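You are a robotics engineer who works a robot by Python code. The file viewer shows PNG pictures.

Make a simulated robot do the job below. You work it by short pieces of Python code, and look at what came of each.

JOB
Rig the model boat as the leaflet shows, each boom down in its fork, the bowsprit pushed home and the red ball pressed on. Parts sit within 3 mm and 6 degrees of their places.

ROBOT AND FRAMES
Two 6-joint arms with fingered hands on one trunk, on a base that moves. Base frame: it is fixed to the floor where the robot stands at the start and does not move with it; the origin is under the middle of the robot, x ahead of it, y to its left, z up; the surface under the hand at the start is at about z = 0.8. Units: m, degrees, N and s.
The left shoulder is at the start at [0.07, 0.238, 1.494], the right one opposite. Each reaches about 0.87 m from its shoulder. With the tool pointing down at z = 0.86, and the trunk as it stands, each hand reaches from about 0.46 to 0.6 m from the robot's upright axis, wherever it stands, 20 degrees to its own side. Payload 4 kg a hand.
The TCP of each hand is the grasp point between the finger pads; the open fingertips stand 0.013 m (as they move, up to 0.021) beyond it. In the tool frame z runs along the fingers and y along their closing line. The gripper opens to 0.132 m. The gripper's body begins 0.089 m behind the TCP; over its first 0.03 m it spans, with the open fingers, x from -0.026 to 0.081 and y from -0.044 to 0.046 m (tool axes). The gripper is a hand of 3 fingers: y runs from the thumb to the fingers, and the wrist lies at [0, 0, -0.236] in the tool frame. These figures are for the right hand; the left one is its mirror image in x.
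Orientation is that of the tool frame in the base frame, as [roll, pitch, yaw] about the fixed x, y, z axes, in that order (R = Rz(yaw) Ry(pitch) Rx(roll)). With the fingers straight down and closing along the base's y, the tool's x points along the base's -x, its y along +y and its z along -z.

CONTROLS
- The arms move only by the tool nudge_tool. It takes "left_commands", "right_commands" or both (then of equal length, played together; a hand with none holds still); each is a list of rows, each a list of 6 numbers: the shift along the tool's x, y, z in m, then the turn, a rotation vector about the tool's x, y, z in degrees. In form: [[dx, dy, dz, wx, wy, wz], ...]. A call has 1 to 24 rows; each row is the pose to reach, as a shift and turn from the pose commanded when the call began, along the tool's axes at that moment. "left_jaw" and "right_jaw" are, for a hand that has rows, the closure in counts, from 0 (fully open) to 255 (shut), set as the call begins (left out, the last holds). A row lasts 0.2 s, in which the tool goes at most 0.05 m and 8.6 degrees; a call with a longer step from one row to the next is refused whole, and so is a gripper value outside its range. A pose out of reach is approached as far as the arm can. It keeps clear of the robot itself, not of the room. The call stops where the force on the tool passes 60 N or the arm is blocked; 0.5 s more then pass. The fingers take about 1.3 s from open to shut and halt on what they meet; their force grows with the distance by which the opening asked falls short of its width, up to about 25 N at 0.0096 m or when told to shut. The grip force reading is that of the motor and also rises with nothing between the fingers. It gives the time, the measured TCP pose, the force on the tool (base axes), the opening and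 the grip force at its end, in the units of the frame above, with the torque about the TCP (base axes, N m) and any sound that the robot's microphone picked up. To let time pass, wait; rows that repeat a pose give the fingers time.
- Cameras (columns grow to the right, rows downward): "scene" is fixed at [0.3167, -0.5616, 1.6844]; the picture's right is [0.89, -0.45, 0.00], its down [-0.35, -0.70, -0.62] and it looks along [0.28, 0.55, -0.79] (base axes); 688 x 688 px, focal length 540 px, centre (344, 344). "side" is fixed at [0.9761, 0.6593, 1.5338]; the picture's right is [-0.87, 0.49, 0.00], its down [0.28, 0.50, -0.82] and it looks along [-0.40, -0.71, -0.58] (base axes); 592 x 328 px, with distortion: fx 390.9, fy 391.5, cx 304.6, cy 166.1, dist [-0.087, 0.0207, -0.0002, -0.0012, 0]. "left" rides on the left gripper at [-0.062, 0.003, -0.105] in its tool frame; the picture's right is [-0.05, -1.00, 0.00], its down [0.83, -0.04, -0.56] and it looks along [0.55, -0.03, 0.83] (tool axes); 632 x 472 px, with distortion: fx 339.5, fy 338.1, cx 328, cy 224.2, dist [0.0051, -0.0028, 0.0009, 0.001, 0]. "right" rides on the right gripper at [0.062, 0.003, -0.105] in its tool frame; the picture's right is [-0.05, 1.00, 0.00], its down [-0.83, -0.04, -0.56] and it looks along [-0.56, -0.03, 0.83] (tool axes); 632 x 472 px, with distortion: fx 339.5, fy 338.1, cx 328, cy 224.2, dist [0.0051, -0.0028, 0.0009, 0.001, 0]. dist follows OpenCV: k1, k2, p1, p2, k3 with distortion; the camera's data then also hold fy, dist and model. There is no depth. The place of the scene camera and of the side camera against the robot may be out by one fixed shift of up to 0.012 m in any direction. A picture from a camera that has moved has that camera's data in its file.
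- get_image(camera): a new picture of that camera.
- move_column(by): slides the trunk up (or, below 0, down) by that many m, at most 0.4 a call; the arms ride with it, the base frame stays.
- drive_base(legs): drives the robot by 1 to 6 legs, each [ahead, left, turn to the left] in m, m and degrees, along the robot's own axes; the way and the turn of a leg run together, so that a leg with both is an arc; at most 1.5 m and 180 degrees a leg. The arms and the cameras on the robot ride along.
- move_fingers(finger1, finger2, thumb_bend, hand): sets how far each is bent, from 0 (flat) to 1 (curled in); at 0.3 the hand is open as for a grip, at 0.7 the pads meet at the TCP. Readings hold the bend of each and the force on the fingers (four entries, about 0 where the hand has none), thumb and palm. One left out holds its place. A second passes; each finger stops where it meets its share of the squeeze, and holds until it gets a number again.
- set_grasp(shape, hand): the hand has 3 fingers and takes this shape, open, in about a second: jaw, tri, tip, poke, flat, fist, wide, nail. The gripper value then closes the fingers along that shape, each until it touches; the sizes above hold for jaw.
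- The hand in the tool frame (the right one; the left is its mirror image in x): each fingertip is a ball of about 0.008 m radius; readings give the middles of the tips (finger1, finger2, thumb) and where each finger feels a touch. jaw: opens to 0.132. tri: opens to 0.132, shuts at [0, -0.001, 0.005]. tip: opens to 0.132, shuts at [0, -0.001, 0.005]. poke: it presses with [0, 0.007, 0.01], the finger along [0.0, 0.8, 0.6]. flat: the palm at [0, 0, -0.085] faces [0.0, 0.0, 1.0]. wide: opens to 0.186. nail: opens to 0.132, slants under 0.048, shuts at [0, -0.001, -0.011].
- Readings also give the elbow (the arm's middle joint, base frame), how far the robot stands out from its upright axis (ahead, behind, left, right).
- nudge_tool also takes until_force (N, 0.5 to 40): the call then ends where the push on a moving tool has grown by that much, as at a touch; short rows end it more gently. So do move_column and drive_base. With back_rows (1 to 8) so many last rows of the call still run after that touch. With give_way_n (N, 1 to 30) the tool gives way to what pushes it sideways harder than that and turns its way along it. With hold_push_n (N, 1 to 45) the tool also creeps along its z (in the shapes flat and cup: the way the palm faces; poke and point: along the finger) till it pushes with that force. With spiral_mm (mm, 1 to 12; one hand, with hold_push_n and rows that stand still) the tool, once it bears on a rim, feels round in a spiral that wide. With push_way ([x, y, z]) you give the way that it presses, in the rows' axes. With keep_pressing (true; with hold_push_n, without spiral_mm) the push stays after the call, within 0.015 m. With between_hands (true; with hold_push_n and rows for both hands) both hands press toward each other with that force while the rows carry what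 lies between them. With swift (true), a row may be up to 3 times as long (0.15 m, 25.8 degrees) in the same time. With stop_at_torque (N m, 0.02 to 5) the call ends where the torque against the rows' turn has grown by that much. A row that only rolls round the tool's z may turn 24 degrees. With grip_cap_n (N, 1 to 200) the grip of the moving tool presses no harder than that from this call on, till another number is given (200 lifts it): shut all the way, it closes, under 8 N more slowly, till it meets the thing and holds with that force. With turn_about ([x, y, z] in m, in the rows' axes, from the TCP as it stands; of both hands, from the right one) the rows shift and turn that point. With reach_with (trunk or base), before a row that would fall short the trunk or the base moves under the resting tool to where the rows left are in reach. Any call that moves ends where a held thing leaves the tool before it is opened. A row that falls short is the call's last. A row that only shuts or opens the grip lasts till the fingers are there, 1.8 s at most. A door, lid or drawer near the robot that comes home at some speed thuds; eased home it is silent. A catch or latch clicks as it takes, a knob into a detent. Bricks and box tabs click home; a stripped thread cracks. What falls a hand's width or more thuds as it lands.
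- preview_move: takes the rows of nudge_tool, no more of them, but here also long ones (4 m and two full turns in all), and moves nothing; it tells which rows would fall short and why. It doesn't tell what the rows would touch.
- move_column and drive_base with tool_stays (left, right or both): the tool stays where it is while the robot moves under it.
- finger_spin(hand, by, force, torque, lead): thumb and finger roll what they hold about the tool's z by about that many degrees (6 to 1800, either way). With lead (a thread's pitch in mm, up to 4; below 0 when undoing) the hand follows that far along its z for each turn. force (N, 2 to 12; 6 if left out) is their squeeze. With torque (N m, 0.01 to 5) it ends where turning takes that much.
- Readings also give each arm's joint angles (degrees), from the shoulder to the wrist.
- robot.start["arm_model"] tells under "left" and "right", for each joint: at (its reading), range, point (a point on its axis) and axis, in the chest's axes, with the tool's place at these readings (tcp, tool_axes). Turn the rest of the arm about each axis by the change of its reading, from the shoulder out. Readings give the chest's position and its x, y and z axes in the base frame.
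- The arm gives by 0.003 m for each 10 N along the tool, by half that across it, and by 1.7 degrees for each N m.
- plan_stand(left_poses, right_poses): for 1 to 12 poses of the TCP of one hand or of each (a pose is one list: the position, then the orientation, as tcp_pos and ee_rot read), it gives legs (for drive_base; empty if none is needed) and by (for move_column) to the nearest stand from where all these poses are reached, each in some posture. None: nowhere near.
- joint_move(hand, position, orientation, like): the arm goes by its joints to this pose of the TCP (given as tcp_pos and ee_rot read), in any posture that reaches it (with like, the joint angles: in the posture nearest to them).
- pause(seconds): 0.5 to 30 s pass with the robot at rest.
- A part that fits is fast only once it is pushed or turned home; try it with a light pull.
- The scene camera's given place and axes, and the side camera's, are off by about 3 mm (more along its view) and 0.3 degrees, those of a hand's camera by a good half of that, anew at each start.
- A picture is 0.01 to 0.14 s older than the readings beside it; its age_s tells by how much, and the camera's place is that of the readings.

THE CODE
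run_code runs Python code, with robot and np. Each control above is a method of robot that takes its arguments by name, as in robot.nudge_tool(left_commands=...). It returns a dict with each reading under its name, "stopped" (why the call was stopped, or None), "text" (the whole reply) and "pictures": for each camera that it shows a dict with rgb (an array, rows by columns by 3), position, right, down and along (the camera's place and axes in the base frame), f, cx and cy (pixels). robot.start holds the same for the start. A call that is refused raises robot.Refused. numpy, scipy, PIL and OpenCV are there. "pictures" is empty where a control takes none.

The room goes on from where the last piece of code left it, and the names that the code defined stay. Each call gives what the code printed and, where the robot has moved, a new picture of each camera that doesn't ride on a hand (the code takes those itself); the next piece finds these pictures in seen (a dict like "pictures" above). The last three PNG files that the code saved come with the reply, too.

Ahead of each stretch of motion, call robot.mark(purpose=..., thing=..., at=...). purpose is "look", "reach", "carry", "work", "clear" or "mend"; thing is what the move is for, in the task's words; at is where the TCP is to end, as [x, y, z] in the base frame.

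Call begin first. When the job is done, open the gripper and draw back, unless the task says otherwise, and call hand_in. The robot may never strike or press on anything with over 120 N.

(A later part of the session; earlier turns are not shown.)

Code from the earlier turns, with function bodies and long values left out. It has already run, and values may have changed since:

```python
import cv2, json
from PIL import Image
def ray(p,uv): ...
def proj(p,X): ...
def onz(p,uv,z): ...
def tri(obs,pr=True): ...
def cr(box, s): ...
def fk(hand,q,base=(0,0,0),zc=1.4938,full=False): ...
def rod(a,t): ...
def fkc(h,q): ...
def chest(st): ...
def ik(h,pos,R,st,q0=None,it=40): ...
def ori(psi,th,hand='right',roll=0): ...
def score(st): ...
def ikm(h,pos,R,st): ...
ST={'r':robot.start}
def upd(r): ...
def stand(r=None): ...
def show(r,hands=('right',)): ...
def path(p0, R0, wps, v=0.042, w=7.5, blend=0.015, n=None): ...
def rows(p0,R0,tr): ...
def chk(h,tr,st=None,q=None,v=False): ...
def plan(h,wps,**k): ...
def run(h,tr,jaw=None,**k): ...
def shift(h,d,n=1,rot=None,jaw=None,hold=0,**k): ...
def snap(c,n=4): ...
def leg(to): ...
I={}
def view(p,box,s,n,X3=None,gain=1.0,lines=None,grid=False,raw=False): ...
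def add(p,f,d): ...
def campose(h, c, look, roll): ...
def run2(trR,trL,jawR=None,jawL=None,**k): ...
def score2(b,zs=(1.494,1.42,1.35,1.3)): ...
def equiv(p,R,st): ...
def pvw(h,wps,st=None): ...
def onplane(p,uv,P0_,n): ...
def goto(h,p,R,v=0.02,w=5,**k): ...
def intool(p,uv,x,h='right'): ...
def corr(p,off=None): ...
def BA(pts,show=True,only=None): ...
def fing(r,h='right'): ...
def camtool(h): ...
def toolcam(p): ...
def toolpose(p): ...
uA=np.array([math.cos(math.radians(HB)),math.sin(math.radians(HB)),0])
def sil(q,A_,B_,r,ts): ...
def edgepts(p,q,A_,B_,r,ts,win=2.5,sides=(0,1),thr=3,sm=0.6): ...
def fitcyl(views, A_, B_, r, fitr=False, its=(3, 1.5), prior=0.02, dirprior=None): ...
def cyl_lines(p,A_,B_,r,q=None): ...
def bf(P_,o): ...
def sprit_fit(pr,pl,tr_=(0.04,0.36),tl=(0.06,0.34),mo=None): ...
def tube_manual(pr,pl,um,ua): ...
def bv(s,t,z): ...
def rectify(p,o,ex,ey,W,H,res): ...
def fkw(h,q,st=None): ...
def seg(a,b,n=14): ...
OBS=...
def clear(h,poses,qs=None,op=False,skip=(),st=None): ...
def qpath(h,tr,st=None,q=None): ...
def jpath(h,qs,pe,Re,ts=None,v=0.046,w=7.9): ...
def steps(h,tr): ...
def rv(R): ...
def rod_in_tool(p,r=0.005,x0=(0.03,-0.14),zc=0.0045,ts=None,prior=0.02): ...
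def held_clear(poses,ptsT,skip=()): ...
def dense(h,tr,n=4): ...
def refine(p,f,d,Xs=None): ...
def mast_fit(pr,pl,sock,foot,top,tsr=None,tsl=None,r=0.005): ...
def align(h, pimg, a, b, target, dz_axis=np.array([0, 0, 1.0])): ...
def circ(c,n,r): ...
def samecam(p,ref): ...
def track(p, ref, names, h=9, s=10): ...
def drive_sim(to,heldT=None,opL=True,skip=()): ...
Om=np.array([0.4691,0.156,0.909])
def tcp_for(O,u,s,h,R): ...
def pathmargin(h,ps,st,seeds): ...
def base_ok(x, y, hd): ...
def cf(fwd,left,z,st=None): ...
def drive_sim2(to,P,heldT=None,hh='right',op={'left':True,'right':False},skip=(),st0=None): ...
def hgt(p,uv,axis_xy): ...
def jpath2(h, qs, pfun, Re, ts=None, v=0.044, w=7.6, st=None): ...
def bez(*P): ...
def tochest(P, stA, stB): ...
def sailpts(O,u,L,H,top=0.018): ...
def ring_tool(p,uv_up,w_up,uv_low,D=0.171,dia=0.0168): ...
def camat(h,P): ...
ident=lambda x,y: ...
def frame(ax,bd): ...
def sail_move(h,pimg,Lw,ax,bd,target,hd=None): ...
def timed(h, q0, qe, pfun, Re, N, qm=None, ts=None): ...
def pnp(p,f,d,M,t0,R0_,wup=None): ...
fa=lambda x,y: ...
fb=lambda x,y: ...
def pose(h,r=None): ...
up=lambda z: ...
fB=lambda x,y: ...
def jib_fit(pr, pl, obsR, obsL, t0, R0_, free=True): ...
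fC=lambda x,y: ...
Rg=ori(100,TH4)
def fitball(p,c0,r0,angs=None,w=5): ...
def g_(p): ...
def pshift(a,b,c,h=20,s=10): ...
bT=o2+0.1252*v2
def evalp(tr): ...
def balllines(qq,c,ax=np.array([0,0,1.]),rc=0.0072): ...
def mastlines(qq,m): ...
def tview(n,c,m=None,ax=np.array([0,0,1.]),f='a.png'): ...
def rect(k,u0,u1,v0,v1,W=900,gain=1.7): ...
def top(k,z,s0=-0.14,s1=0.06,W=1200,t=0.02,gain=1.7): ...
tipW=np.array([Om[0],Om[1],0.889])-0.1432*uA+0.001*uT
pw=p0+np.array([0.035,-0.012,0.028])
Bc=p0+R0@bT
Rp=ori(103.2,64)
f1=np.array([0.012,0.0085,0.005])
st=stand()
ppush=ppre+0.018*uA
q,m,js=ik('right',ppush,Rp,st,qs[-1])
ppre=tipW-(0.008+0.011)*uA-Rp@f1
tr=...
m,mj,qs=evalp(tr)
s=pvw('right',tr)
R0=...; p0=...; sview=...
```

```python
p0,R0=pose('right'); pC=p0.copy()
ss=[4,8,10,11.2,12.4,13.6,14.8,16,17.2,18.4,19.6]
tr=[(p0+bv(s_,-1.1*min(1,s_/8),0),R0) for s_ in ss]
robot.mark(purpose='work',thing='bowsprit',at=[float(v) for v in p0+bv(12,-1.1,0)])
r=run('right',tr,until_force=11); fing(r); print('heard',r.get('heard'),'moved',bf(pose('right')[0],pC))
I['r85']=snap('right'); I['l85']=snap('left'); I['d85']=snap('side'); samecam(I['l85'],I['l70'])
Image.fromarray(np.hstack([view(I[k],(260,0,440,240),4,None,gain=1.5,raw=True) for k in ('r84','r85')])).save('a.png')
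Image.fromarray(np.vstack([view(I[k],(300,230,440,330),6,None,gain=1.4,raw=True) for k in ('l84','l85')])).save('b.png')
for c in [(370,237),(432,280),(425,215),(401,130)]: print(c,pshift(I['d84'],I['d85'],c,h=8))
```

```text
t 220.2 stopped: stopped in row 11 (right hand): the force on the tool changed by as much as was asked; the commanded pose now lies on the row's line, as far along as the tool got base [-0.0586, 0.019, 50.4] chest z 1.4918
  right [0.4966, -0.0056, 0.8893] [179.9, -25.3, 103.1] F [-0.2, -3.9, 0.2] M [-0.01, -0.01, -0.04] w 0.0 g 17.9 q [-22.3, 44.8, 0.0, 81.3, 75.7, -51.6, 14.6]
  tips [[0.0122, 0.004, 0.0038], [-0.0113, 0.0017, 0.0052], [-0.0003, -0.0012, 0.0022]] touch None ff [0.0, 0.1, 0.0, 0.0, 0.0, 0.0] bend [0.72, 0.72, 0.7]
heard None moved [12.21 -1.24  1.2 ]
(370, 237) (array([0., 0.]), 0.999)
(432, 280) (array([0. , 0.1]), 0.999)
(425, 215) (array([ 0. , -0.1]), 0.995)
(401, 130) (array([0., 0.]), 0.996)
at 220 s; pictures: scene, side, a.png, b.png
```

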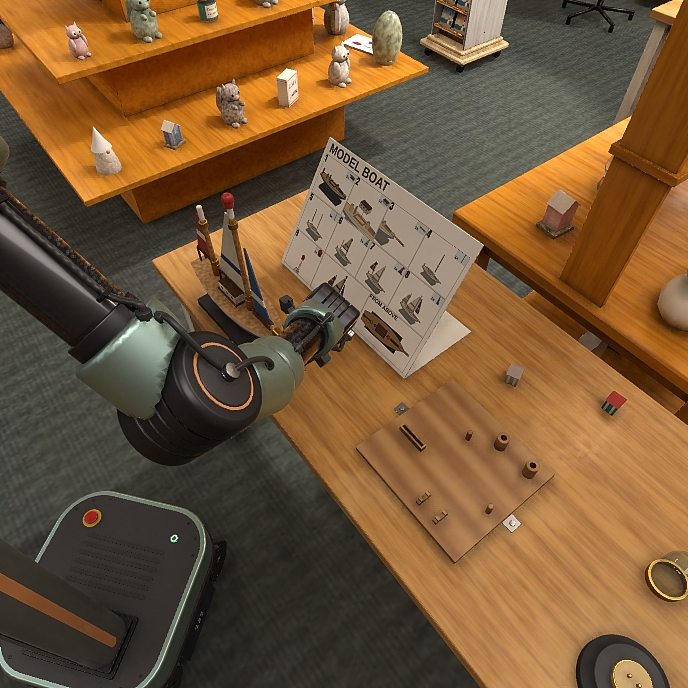

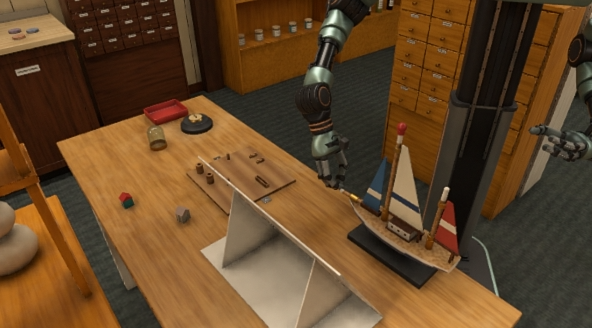

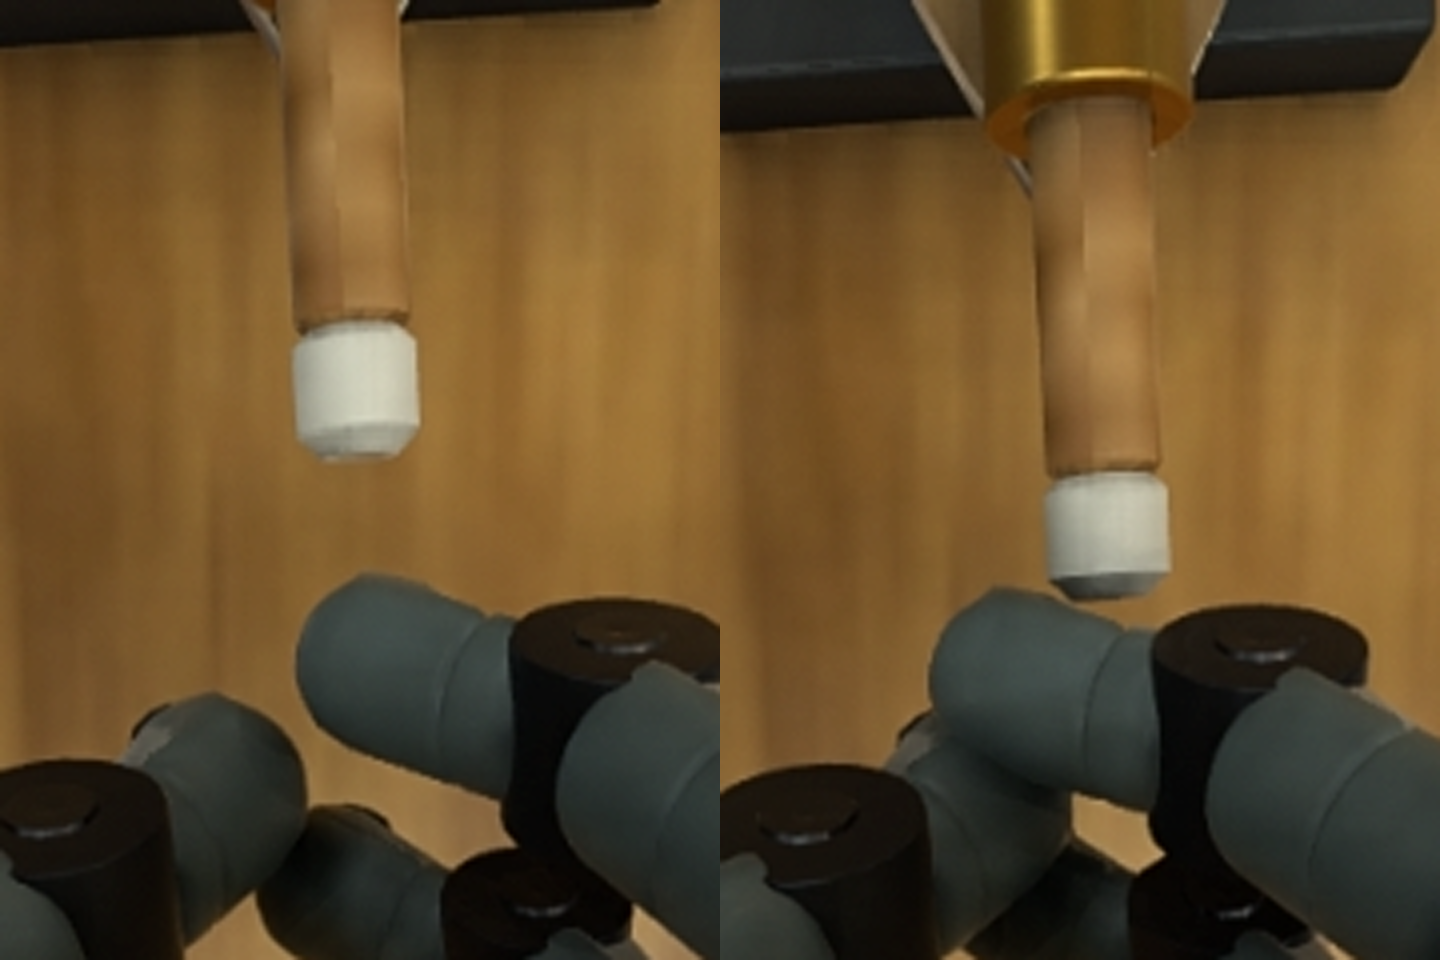

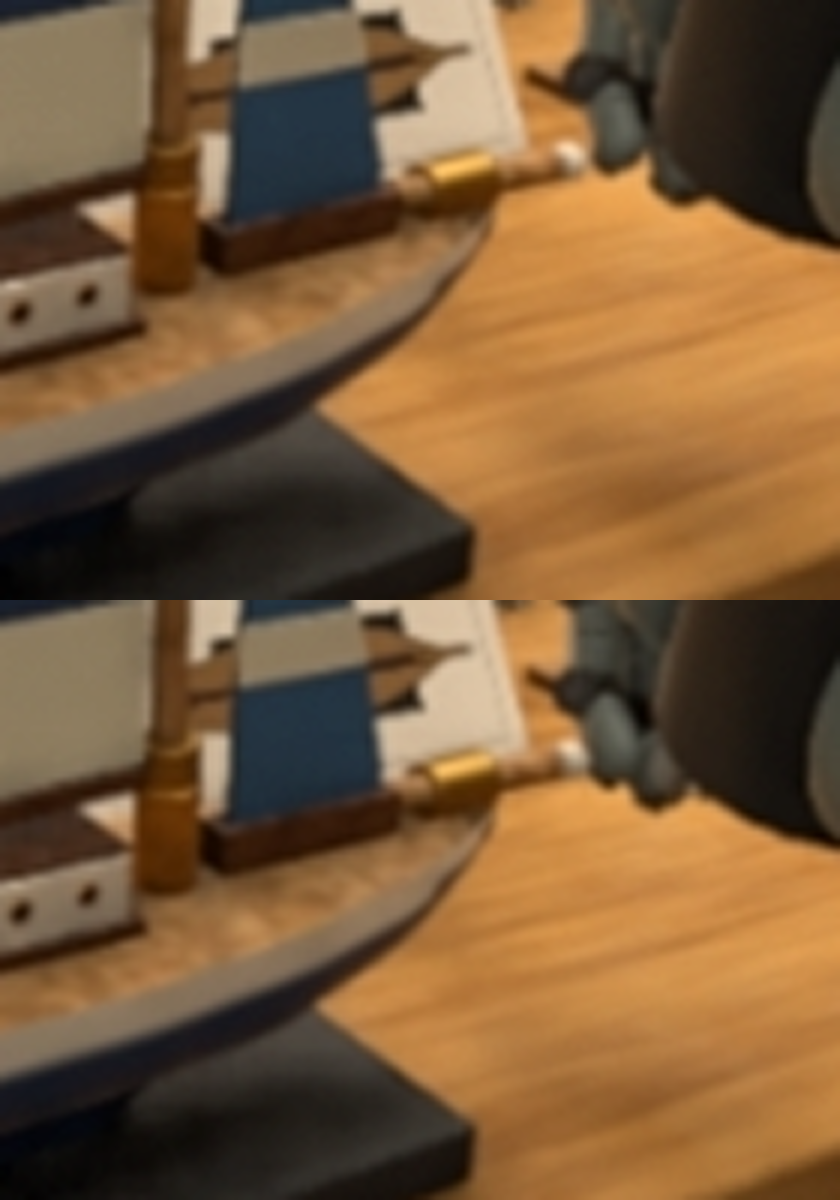

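```python
p=I['r85']; qq=corr(p); p0,R0=pose('right')
F1=p0+R0@np.array(ST['r']['right_fingertips'][0])
o,v=ray(qq,(260+389/4-0.4,597/4-0.4)); T5=o+v*(0.8895-o[2])/v[2]
o,v=ray(qq,(260+290/4-0.4,672/4-0.4)); F5=o+v*(F1[2]-o[2])/v[2]
print('rod tip',T5,'finger by picture',F5,'by reading',F1); print('finger rel rod',bf(F5,T5),bf(F1,T5))
sview('85',F1,'a.png')
view(p,(260,0,440,240),4,'b.png',gain=1.5,X3=[T5],lines=[circ(F1,F1-qq['position'],0.008),np.array([T5+0.04*uA,T5-0.04*uA])])
```

```text
rod tip [0.5012 0.0153 0.8895] finger by picture [0.4941 0.0075 0.8911] by reading [0.4976 0.0076 0.8911]
finger rel rod [-5.93 -8.69  1.58] [-6.64 -5.24  1.58]
at 220 s; pictures: a.png, b.png
```

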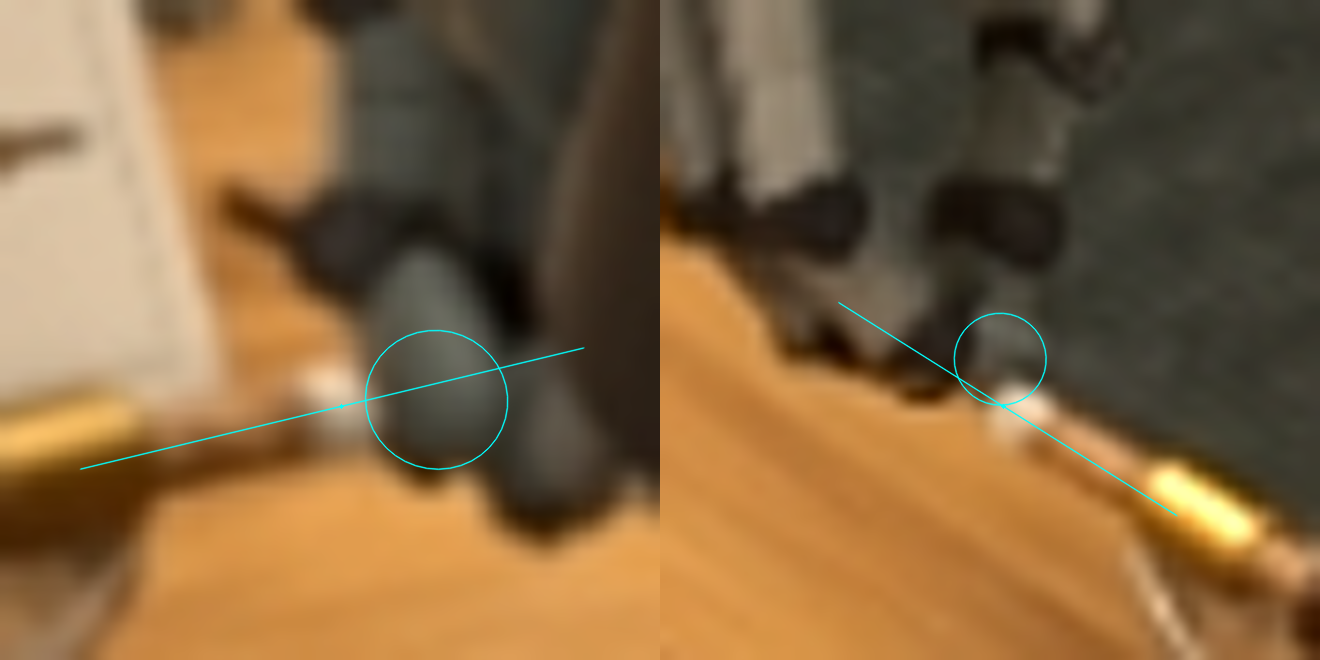

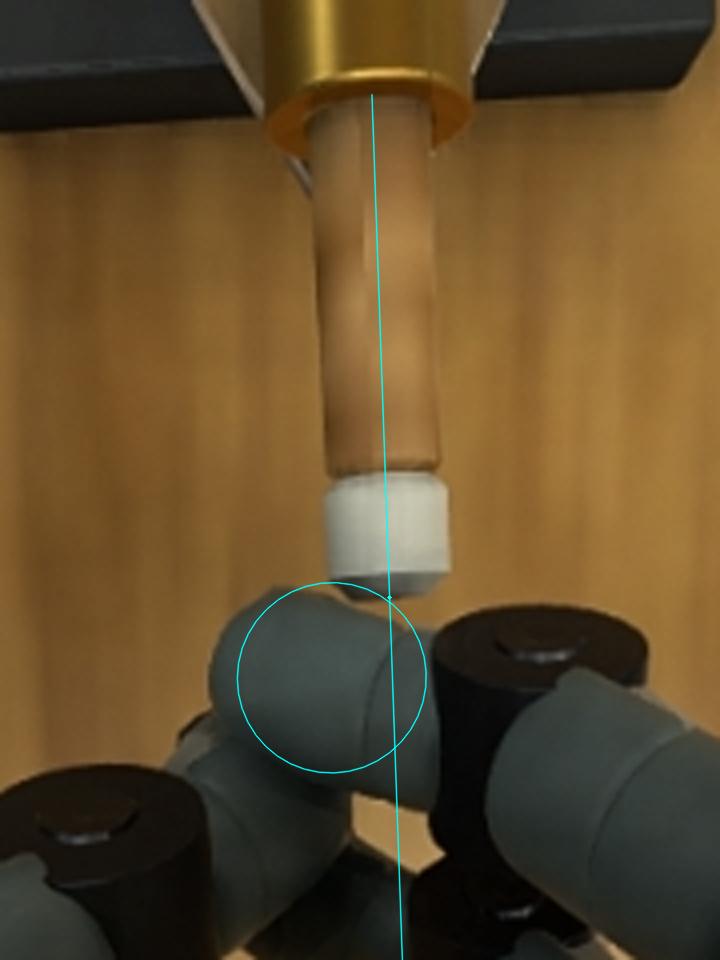

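```python
p0,R0=pose('right'); pD=p0.copy()
seq=[(-2.5,2.0,-0.5),(-3.5,5.5,-1.3),(-2.5,6.6,-1.5)]+[(s_,6.6,-1.7) for s_ in (-1,0.5,2,3.5,5,6.5,8,9.5,11)]
tr=[(p0+bv(*x),R0) for x in seq]
robot.mark(purpose='work',thing='bowsprit',at=[float(v) for v in p0+bv(-1,6.6,-1.5)])
r=run('right',tr,until_force=16); fing(r); print('heard',r.get('heard'),'moved',bf(pose('right')[0],pD))
I['r86']=snap('right'); I['l86']=snap('left'); I['d86']=snap('side'); samecam(I['l86'],I['l70'])
Image.fromarray(np.hstack([view(I[k],(260,0,440,240),4,None,gain=1.5,raw=True) for k in ('r85','r86')])).save('a.png')
Image.fromarray(np.vstack([view(I[k],(300,230,440,330),6,None,gain=1.4,raw=True) for k in ('l85','l86')])).save('b.png')
for c in [(370,237),(432,280),(425,215),(401,130)]: print(c,pshift(I['d84'],I['d86'],c,h=8))
```

```text
t 222.9 stopped: None base [-0.0586, 0.0189, 50.4] chest z 1.4919
  right [0.5011, 0.0046, 0.8868] [179.6, -25.6, 103.2] F [1.4, -9.1, -0.5] M [0.02, 0.02, -0.06] w 0.0 g 18.5 q [-20.2, 43.3, 0.0, 80.5, 73.9, -52.7, 14.9]
  tips [[0.0122, 0.004, 0.0038], [-0.0113, 0.0017, 0.0052], [-0.0003, -0.0012, 0.0022]] touch [[0.0115, 0.0026, 0.0051], None, None] ff [15.5, 0.1, 0.0, 0.0, 0.0, 0.0] bend [0.72, 0.72, 0.7]
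heard None moved [ 8.9   6.72 -2.5 ]
(370, 237) (array([3. , 1.9]), 0.997)
(432, 280) (array([2.7, 2. ]), 0.991)
(425, 215) (array([2.7, 1.7]), 0.96)
(401, 130) (array([3.2, 1.2]), 0.982)
at 223 s; pictures: scene, side, a.png, b.png
```

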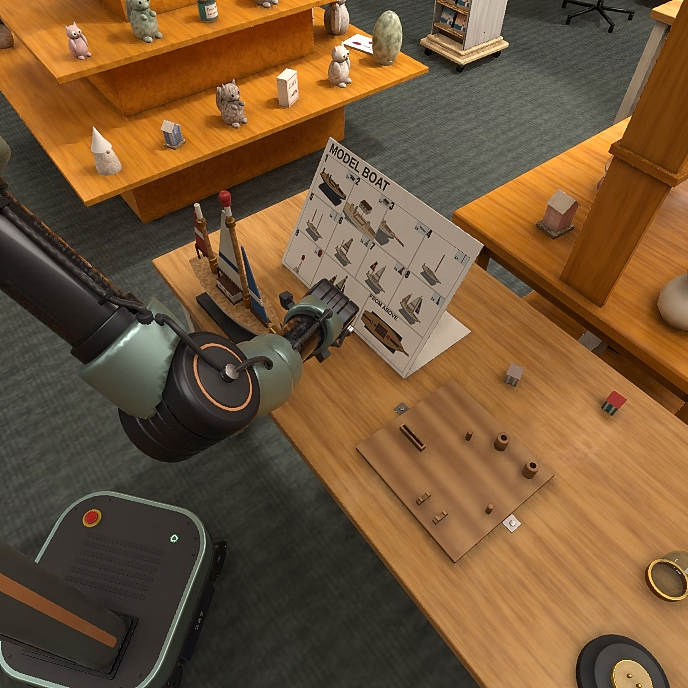

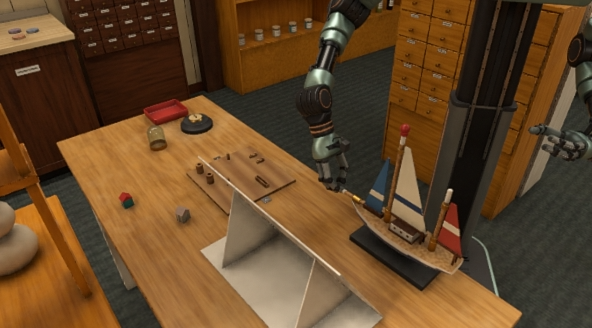

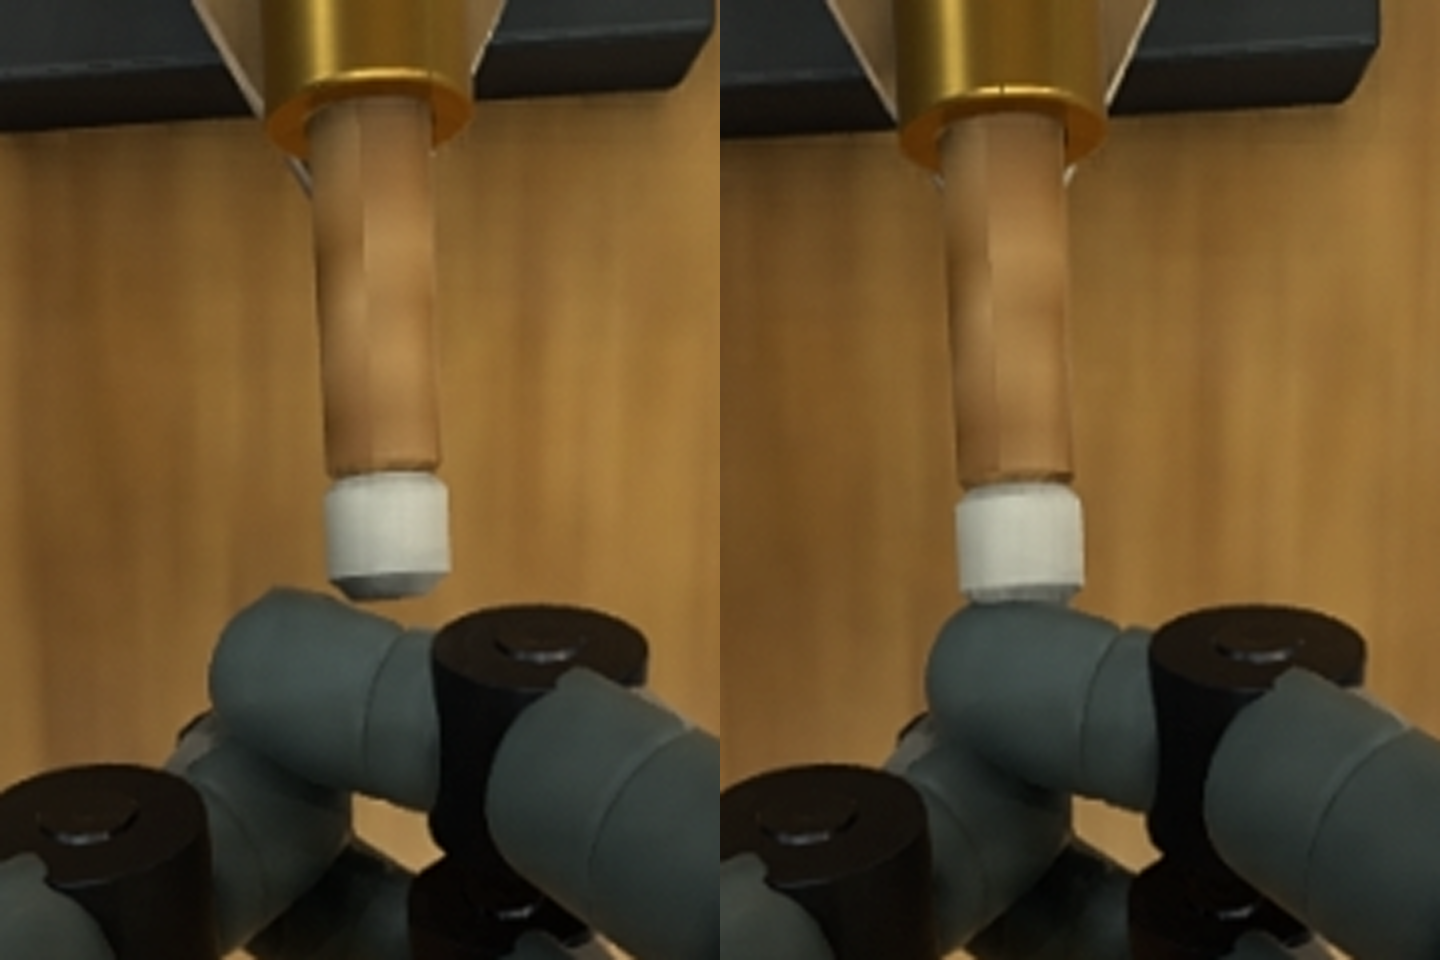

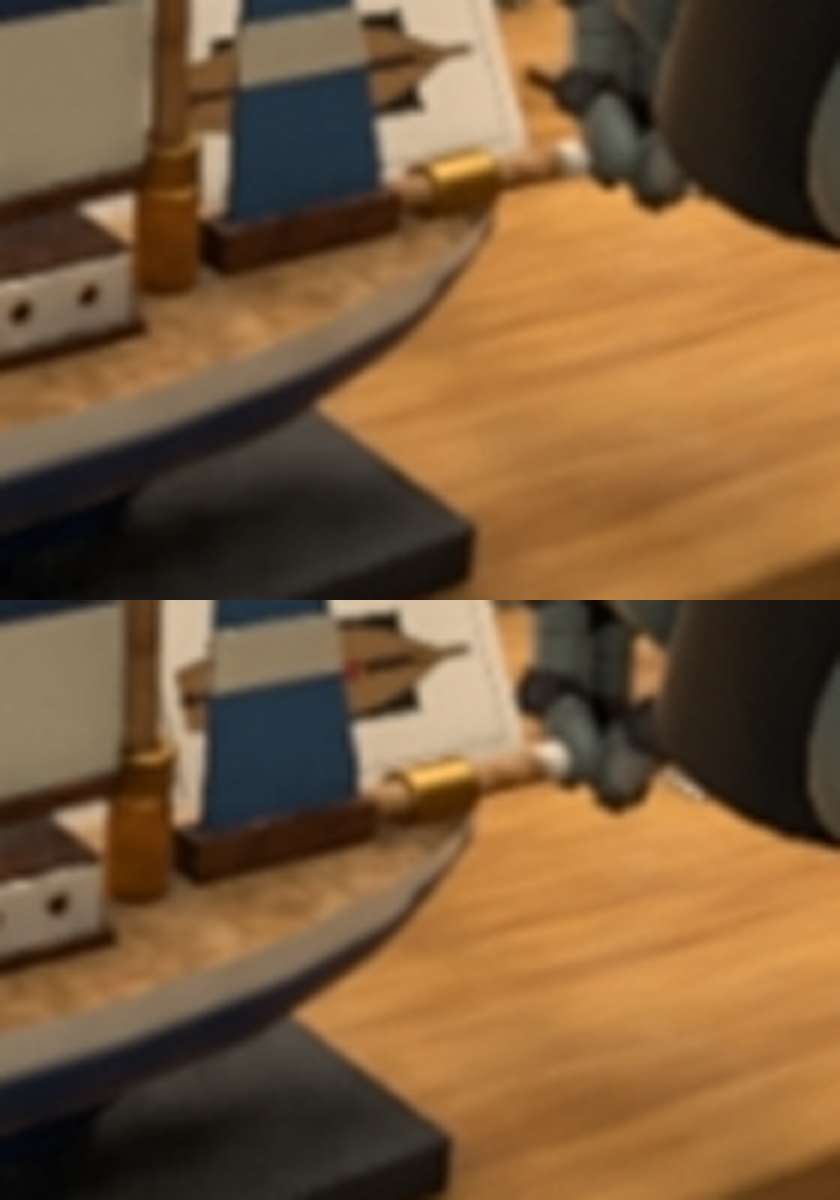

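```python
p0,R0=pose('right'); q00=np.array(ST['r']['right_joint angles'],float); st=stand()
for pe_,Re_ in [((0.56,-0.05,0.97),ori(108,45)),((0.57,-0.04,0.98),ori(112,48)),((0.58,-0.04,0.98),ori(115,45)),((0.56,-0.04,0.99),ori(110,55)),((0.59,-0.06,0.97),ori(115,50))]:
    tr=plan('right',[(p0-0.028*uA+[0,0,0.004],R0),(np.array(pe_),Re_)],v=0.025,w=5,blend=0.01)
    m,mj,qs=evalp(tr); print(pe_,len(tr),round(m),round(mj),qs[-1].round())
    td=dense('right',tr)[8:]; clear('right',td,qpath('right',td),op=True,st=stand()); print(pvw('right',tr))
```

```text
(0.56, -0.05, 0.97) 7 34 12 [-19.  57.   0.  59. 121. -66. -24.]
  clear mm {'boat': (22, 0, 0), 'sprit': (27, 0, 0)}
every row is in reach
(0.57, -0.04, 0.98) 7 35 10 [-15.  57.   0.  60. 114. -69. -20.]
  clear mm {'boat': (22, 0, 0), 'sprit': (27, 0, 0)}
every row is in reach
(0.58, -0.04, 0.98) 8 24 9 [ -5.  54.   0.  49. 110. -78. -27.]
  clear mm {'boat': (20, 0, 0), 'sprit': (24, 0, 0)}
every row is in reach
(0.56, -0.04, 0.99) 7 39 8 [-27.  65.   0.  75. 116. -56. -10.]
  clear mm {'boat': (23, 0, 0), 'sprit': (28, 0, 0)}
every row is in reach
(0.59, -0.06, 0.97) 8 23 8 [ -5.  55.   0.  48. 106. -77. -26.]
  clear mm {'boat': (23, 0, 0), 'sprit': (27, 0, 0)}
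every row is in reach
at 223 s; pictures: scene, side
```

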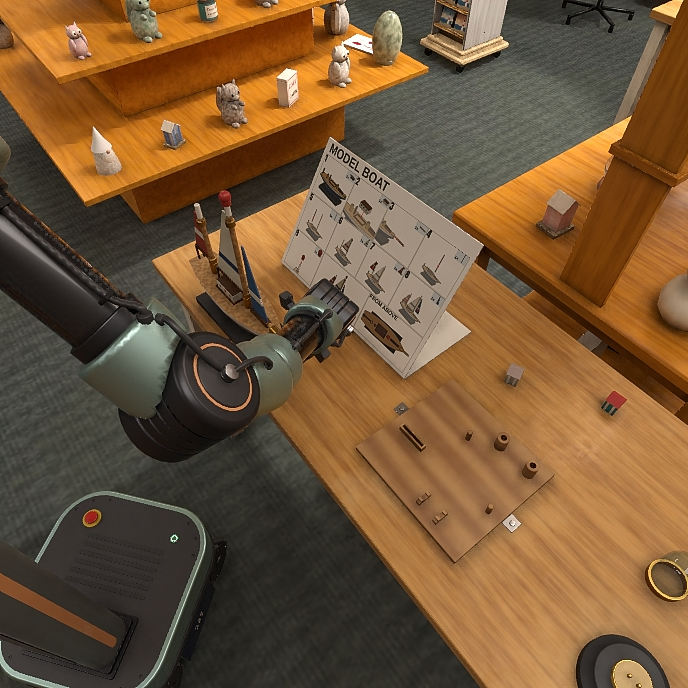

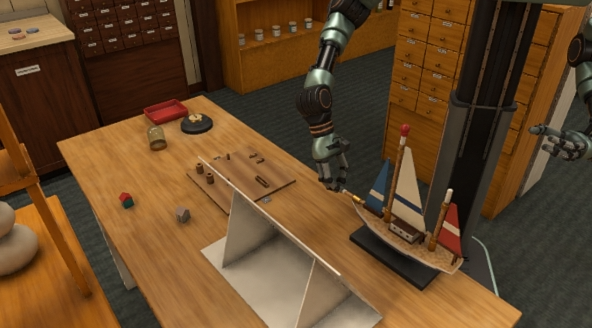

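```python
pE=np.array([0.57,-0.055,0.975]); RE=ori(112,46)
robot.mark(purpose='clear',thing='bowsprit',at=[float(v) for v in pE])
r=shift('right',bv(-18,0,1),n=2); print(r.get('heard'))
p0,R0=pose('right')
tr=plan('right',[(p0-0.015*uA+[0,0,0.012],R0),(pE,RE)],v=0.025,w=5,blend=0.01); chk('right',tr); s=pvw('right',tr); print(s)
if 'short' not in s:
    r=run('right',tr,jaw=0); fing(r); print(r.get('heard'))
I['r87']=snap('right',6); I['l87']=snap('left',8); I['d87']=snap('side',8); I['s87']=snap('scene',8); samecam(I['l87'],I['l70'])
Image.fromarray(np.clip(I['r87']['rgb']*1.4,0,255).astype(np.uint8)).resize((1264,944),Image.LANCZOS).save('a.png')
view(I['l87'],(170,70,420,380),4,'b.png',gain=1.3,raw=True)
Image.fromarray(np.hstack([view(I['d87'],(325,115,485,295),5,None,gain=1.3,raw=True),view(I['s87'],(170,180,310,360),5,None,gain=1.3,raw=True)])).save('c.png')
```

```text
t 223.8 stopped: None base [-0.0586, 0.019, 50.4] chest z 1.4917
  right [0.5049, -0.0085, 0.8875] [179.6, -25.7, 103.2] F [0.1, 0.9, -1.0] M [-0.01, -0.01, 0.01] w 0.0 g 17.8 q [-21.4, 45.1, 0.0, 79.4, 77.6, -51.6, 12.4]
None
right 7 margins [43, 41, 42, 44, 38, 33, 30] maxstep 10 q end [-14.  56.   0.  55. 116. -72. -25.] elbow [ 0.3672 -0.2567  1.3128] wrist [ 0.6315 -0.2072  1.1451]
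every row is in reach
t 225.6 stopped: None base [-0.0586, 0.0189, 50.4] chest z 1.4917
  right [0.571, -0.0524, 0.9759] [179.8, -44.2, 112.3] F [0.3, -0.3, 0.5] M [-0.02, 0.0, 0.01] w 0.1307 g 0.1 q [-14.1, 56.5, 0.0, 56.6, 115.9, -71.4, -24.3]
  tips [[0.0122, 0.0729, 0.0067], [-0.0123, 0.0746, 0.0045], [-0.0001, -0.0747, 0.0045]] touch None ff [0.1, 0.1, 0.0, 0.1, 0.0, 0.0] bend [0.3, 0.3, 0.31]
None
at 226 s; pictures: scene, side, a.png, b.png, c.png
```

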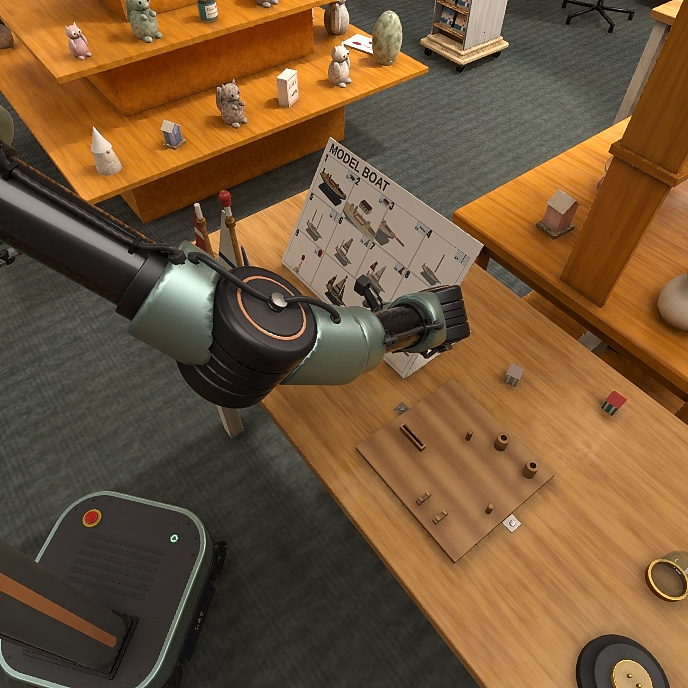

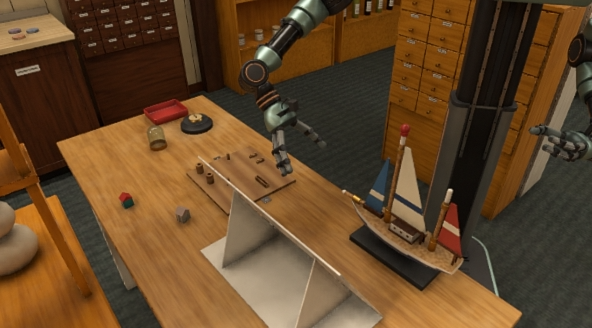

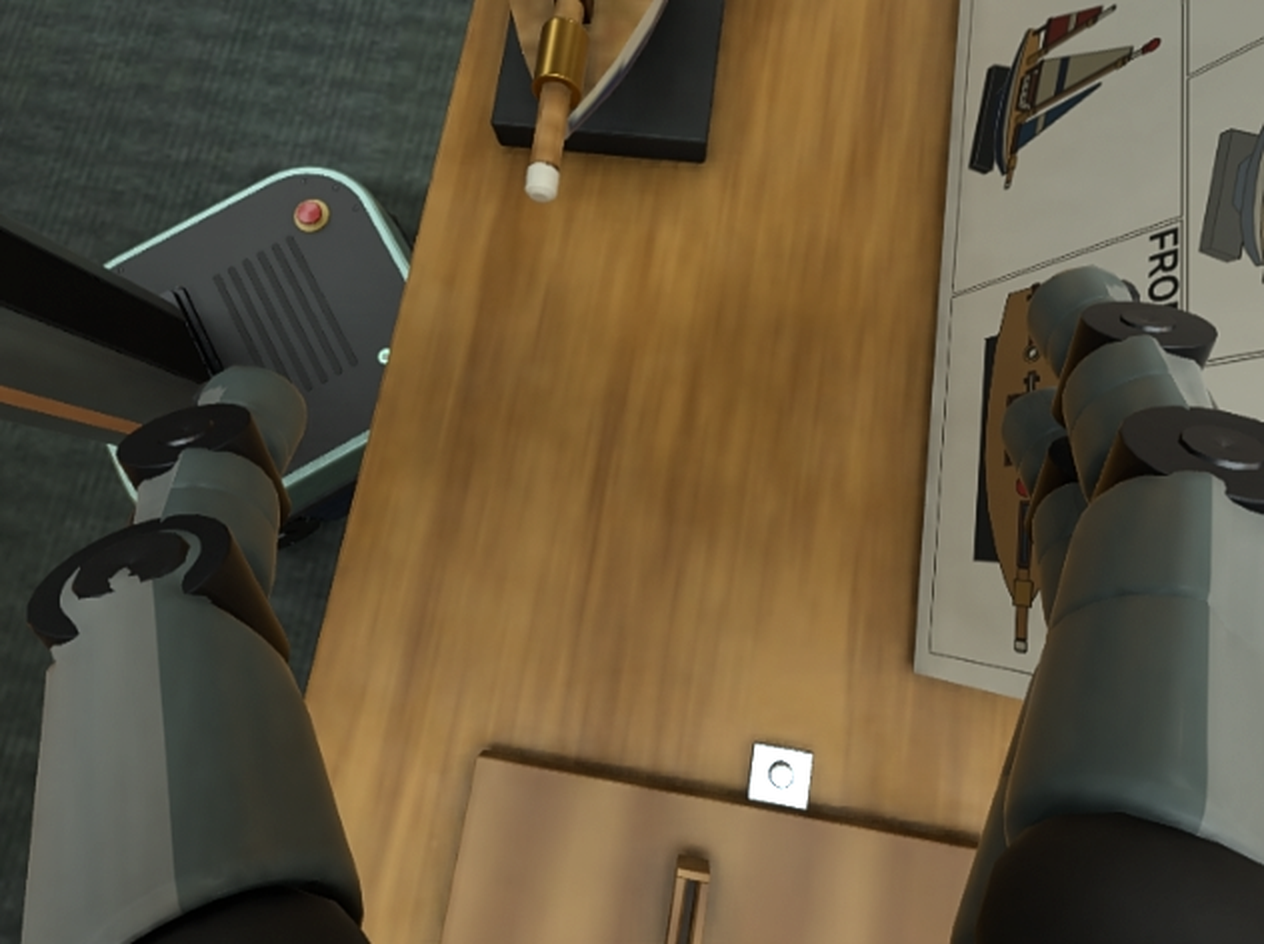

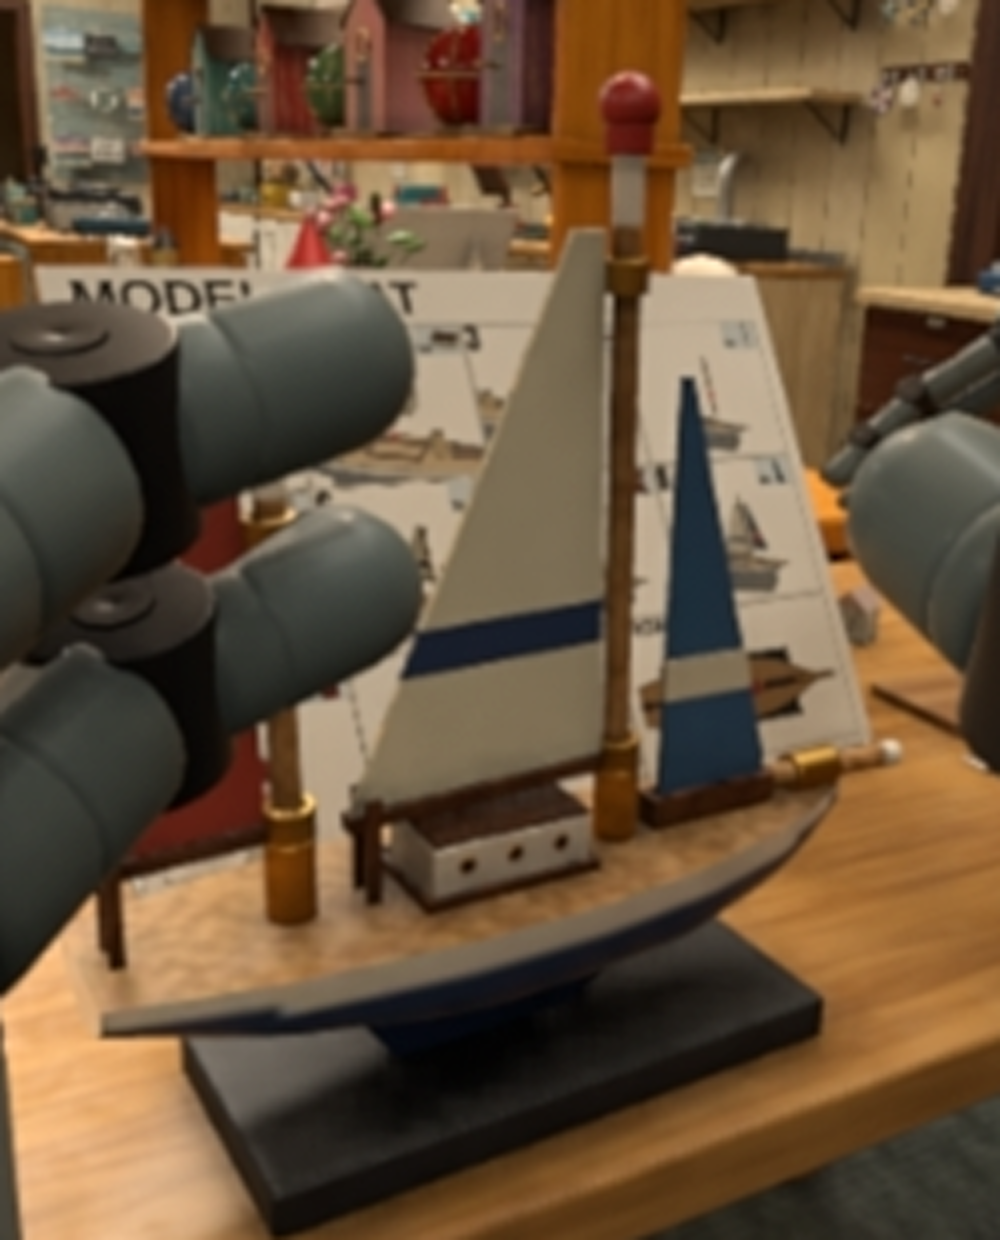

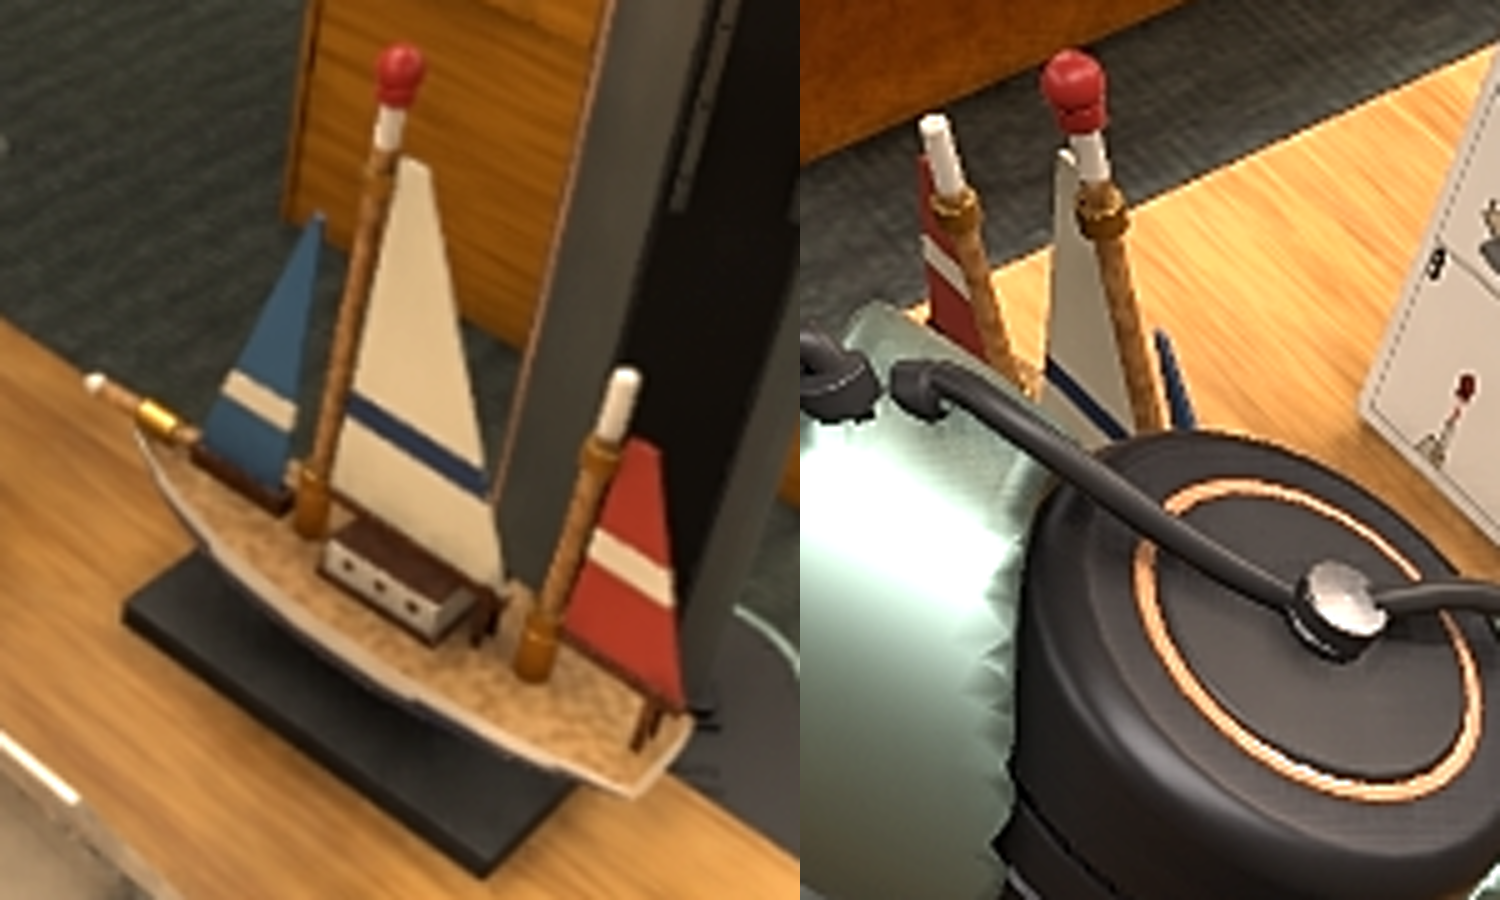

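```python
O_=np.array([Om[0],Om[1],0.])
P_={'main socket':O_+bv(0,0,895),'miz socket':O_+bv(123.4,0,895),'main fork':O_+bv(97.4,0,900),'aft fork':O_+bv(180,0,900),'cabin':O_+bv(52,0,897),'slot':O_+bv(-44,0,889),'tube':O_+bv(-95,0,890),
    'sprit tip':O_+bv(-140,1,889),'ball':np.array([0.4675,0.162,1.14]),'main head':O_+bv(18,0,1096),'main stripe':O_+bv(72,0,962),'red head':O_+bv(140,0,1017),'red stripe':O_+bv(155,0,975),'miz top':O_+bv(125,0,1048),'jib stripe':O_+bv(-40,0,940)}
for k,x in P_.items():
    J=[];b=[];sc=[]
    for c in ('d','l'):
        a_,b_=I[c+'83'],I[c+'87']; qa,qb=corr(a_),corr(b_)
        if c=='l' and k in('red head','red stripe','miz top'): continue
        u0=proj(qa,x); u1=proj(qb,x+0.008*uA); h=6; s=10
        A_=cv2.getRectSubPix(a_['rgb'].astype(np.float32),(2*h+1,2*h+1),tuple(map(float,u0))); B_=cv2.getRectSubPix(b_['rgb'].astype(np.float32),(2*h+7,2*h+7),tuple(map(float,u1)))
        m=cv2.matchTemplate(cv2.resize(B_,None,fx=s,fy=s,interpolation=cv2.INTER_CUBIC),cv2.resize(A_,None,fx=s,fy=s,interpolation=cv2.INTER_CUBIC),cv2.TM_CCOEFF_NORMED)
        _,mv,_,ml=cv2.minMaxLoc(m); e=np.array(ml)/s-3; mmpx=np.linalg.norm(x-qb['position'])/qb['f']*1000
        sc.append((c,(e*mmpx).round(1).tolist(),round(mv,2)))
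    print(f'{k:12s} off an 8 mm rigid slide, mm:',sc)
view(I['r87'],(240,0,330,110),10,'a.png',gain=1.6,raw=True)
Image.fromarray(np.hstack([view(I['l87'],(180,250,290,320),8,None,gain=1.6,raw=True),view(I['d87'],(410,215,470,285),8,None,gain=1.6,raw=True)])).save('b.png')
qq=corr(I['r87']); T7=onz(qq,(541.5/2-0.25,189/2-0.25),0.8885); M7=onz(qq,(554/2-0.25,93/2-0.25),0.890); print('tip out of tube mouth mm',bf(T7,M7))
```

```text
main socket  off an 8 mm rigid slide, mm: [('d', [-0.2, -0.5], 0.97), ('l', [0.8, 0.3], 0.99)]
miz socket   off an 8 mm rigid slide, mm: [('d', [-0.5, -0.2], 0.93), ('l', [0.4, 0.7], 0.96)]
main fork    off an 8 mm rigid slide, mm: [('d', [-0.5, -0.5], 0.97), ('l', [0.1, -0.6], 0.97)]
aft fork     off an 8 mm rigid slide, mm: [('d', [-0.5, -0.2], 0.97), ('l', [0.9, 2.4], 0.97)]
cabin        off an 8 mm rigid slide, mm: [('d', [-0.5, -0.2], 0.99), ('l', [1.6, -0.6], 0.98)]
slot         off an 8 mm rigid slide, mm: [('d', [0.2, -0.7], 0.99), ('l', [4.8, -1.0], 0.98)]
tube         off an 8 mm rigid slide, mm: [('d', [0.3, -0.8], 0.98), ('l', [1.0, 0.3], 0.96)]
sprit tip    off an 8 mm rigid slide, mm: [('d', [0.0, -1.3], 0.95), ('l', [2.1, 1.1], 0.93)]
ball         off an 8 mm rigid slide, mm: [('d', [-0.8, 1.2], 0.61), ('l', [0.1, 0.4], 0.88)]
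main head    off an 8 mm rigid slide, mm: [('d', [-0.4, -0.8], 0.98), ('l', [0.9, -0.3], 0.98)]
main stripe  off an 8 mm rigid slide, mm: [('d', [-0.2, -0.2], 0.99), ('l', [1.2, 0.0], 1.0)]
red head     off an 8 mm rigid slide, mm: [('d', [0.2, -0.2], 0.98)]
red stripe   off an 8 mm rigid slide, mm: [('d', [0.0, 0.0], 1.0)]
miz top      off an 8 mm rigid slide, mm: [('d', [-0.2, -0.2], 0.99)]
jib stripe   off an 8 mm rigid slide, mm: [('d', [-0.2, -0.5], 1.0), ('l', [0.5, 0.0], 1.0)]
tip out of tube mouth mm [-34.94   0.71  -1.5 ]
at 226 s; pictures: a.png, b.png
```

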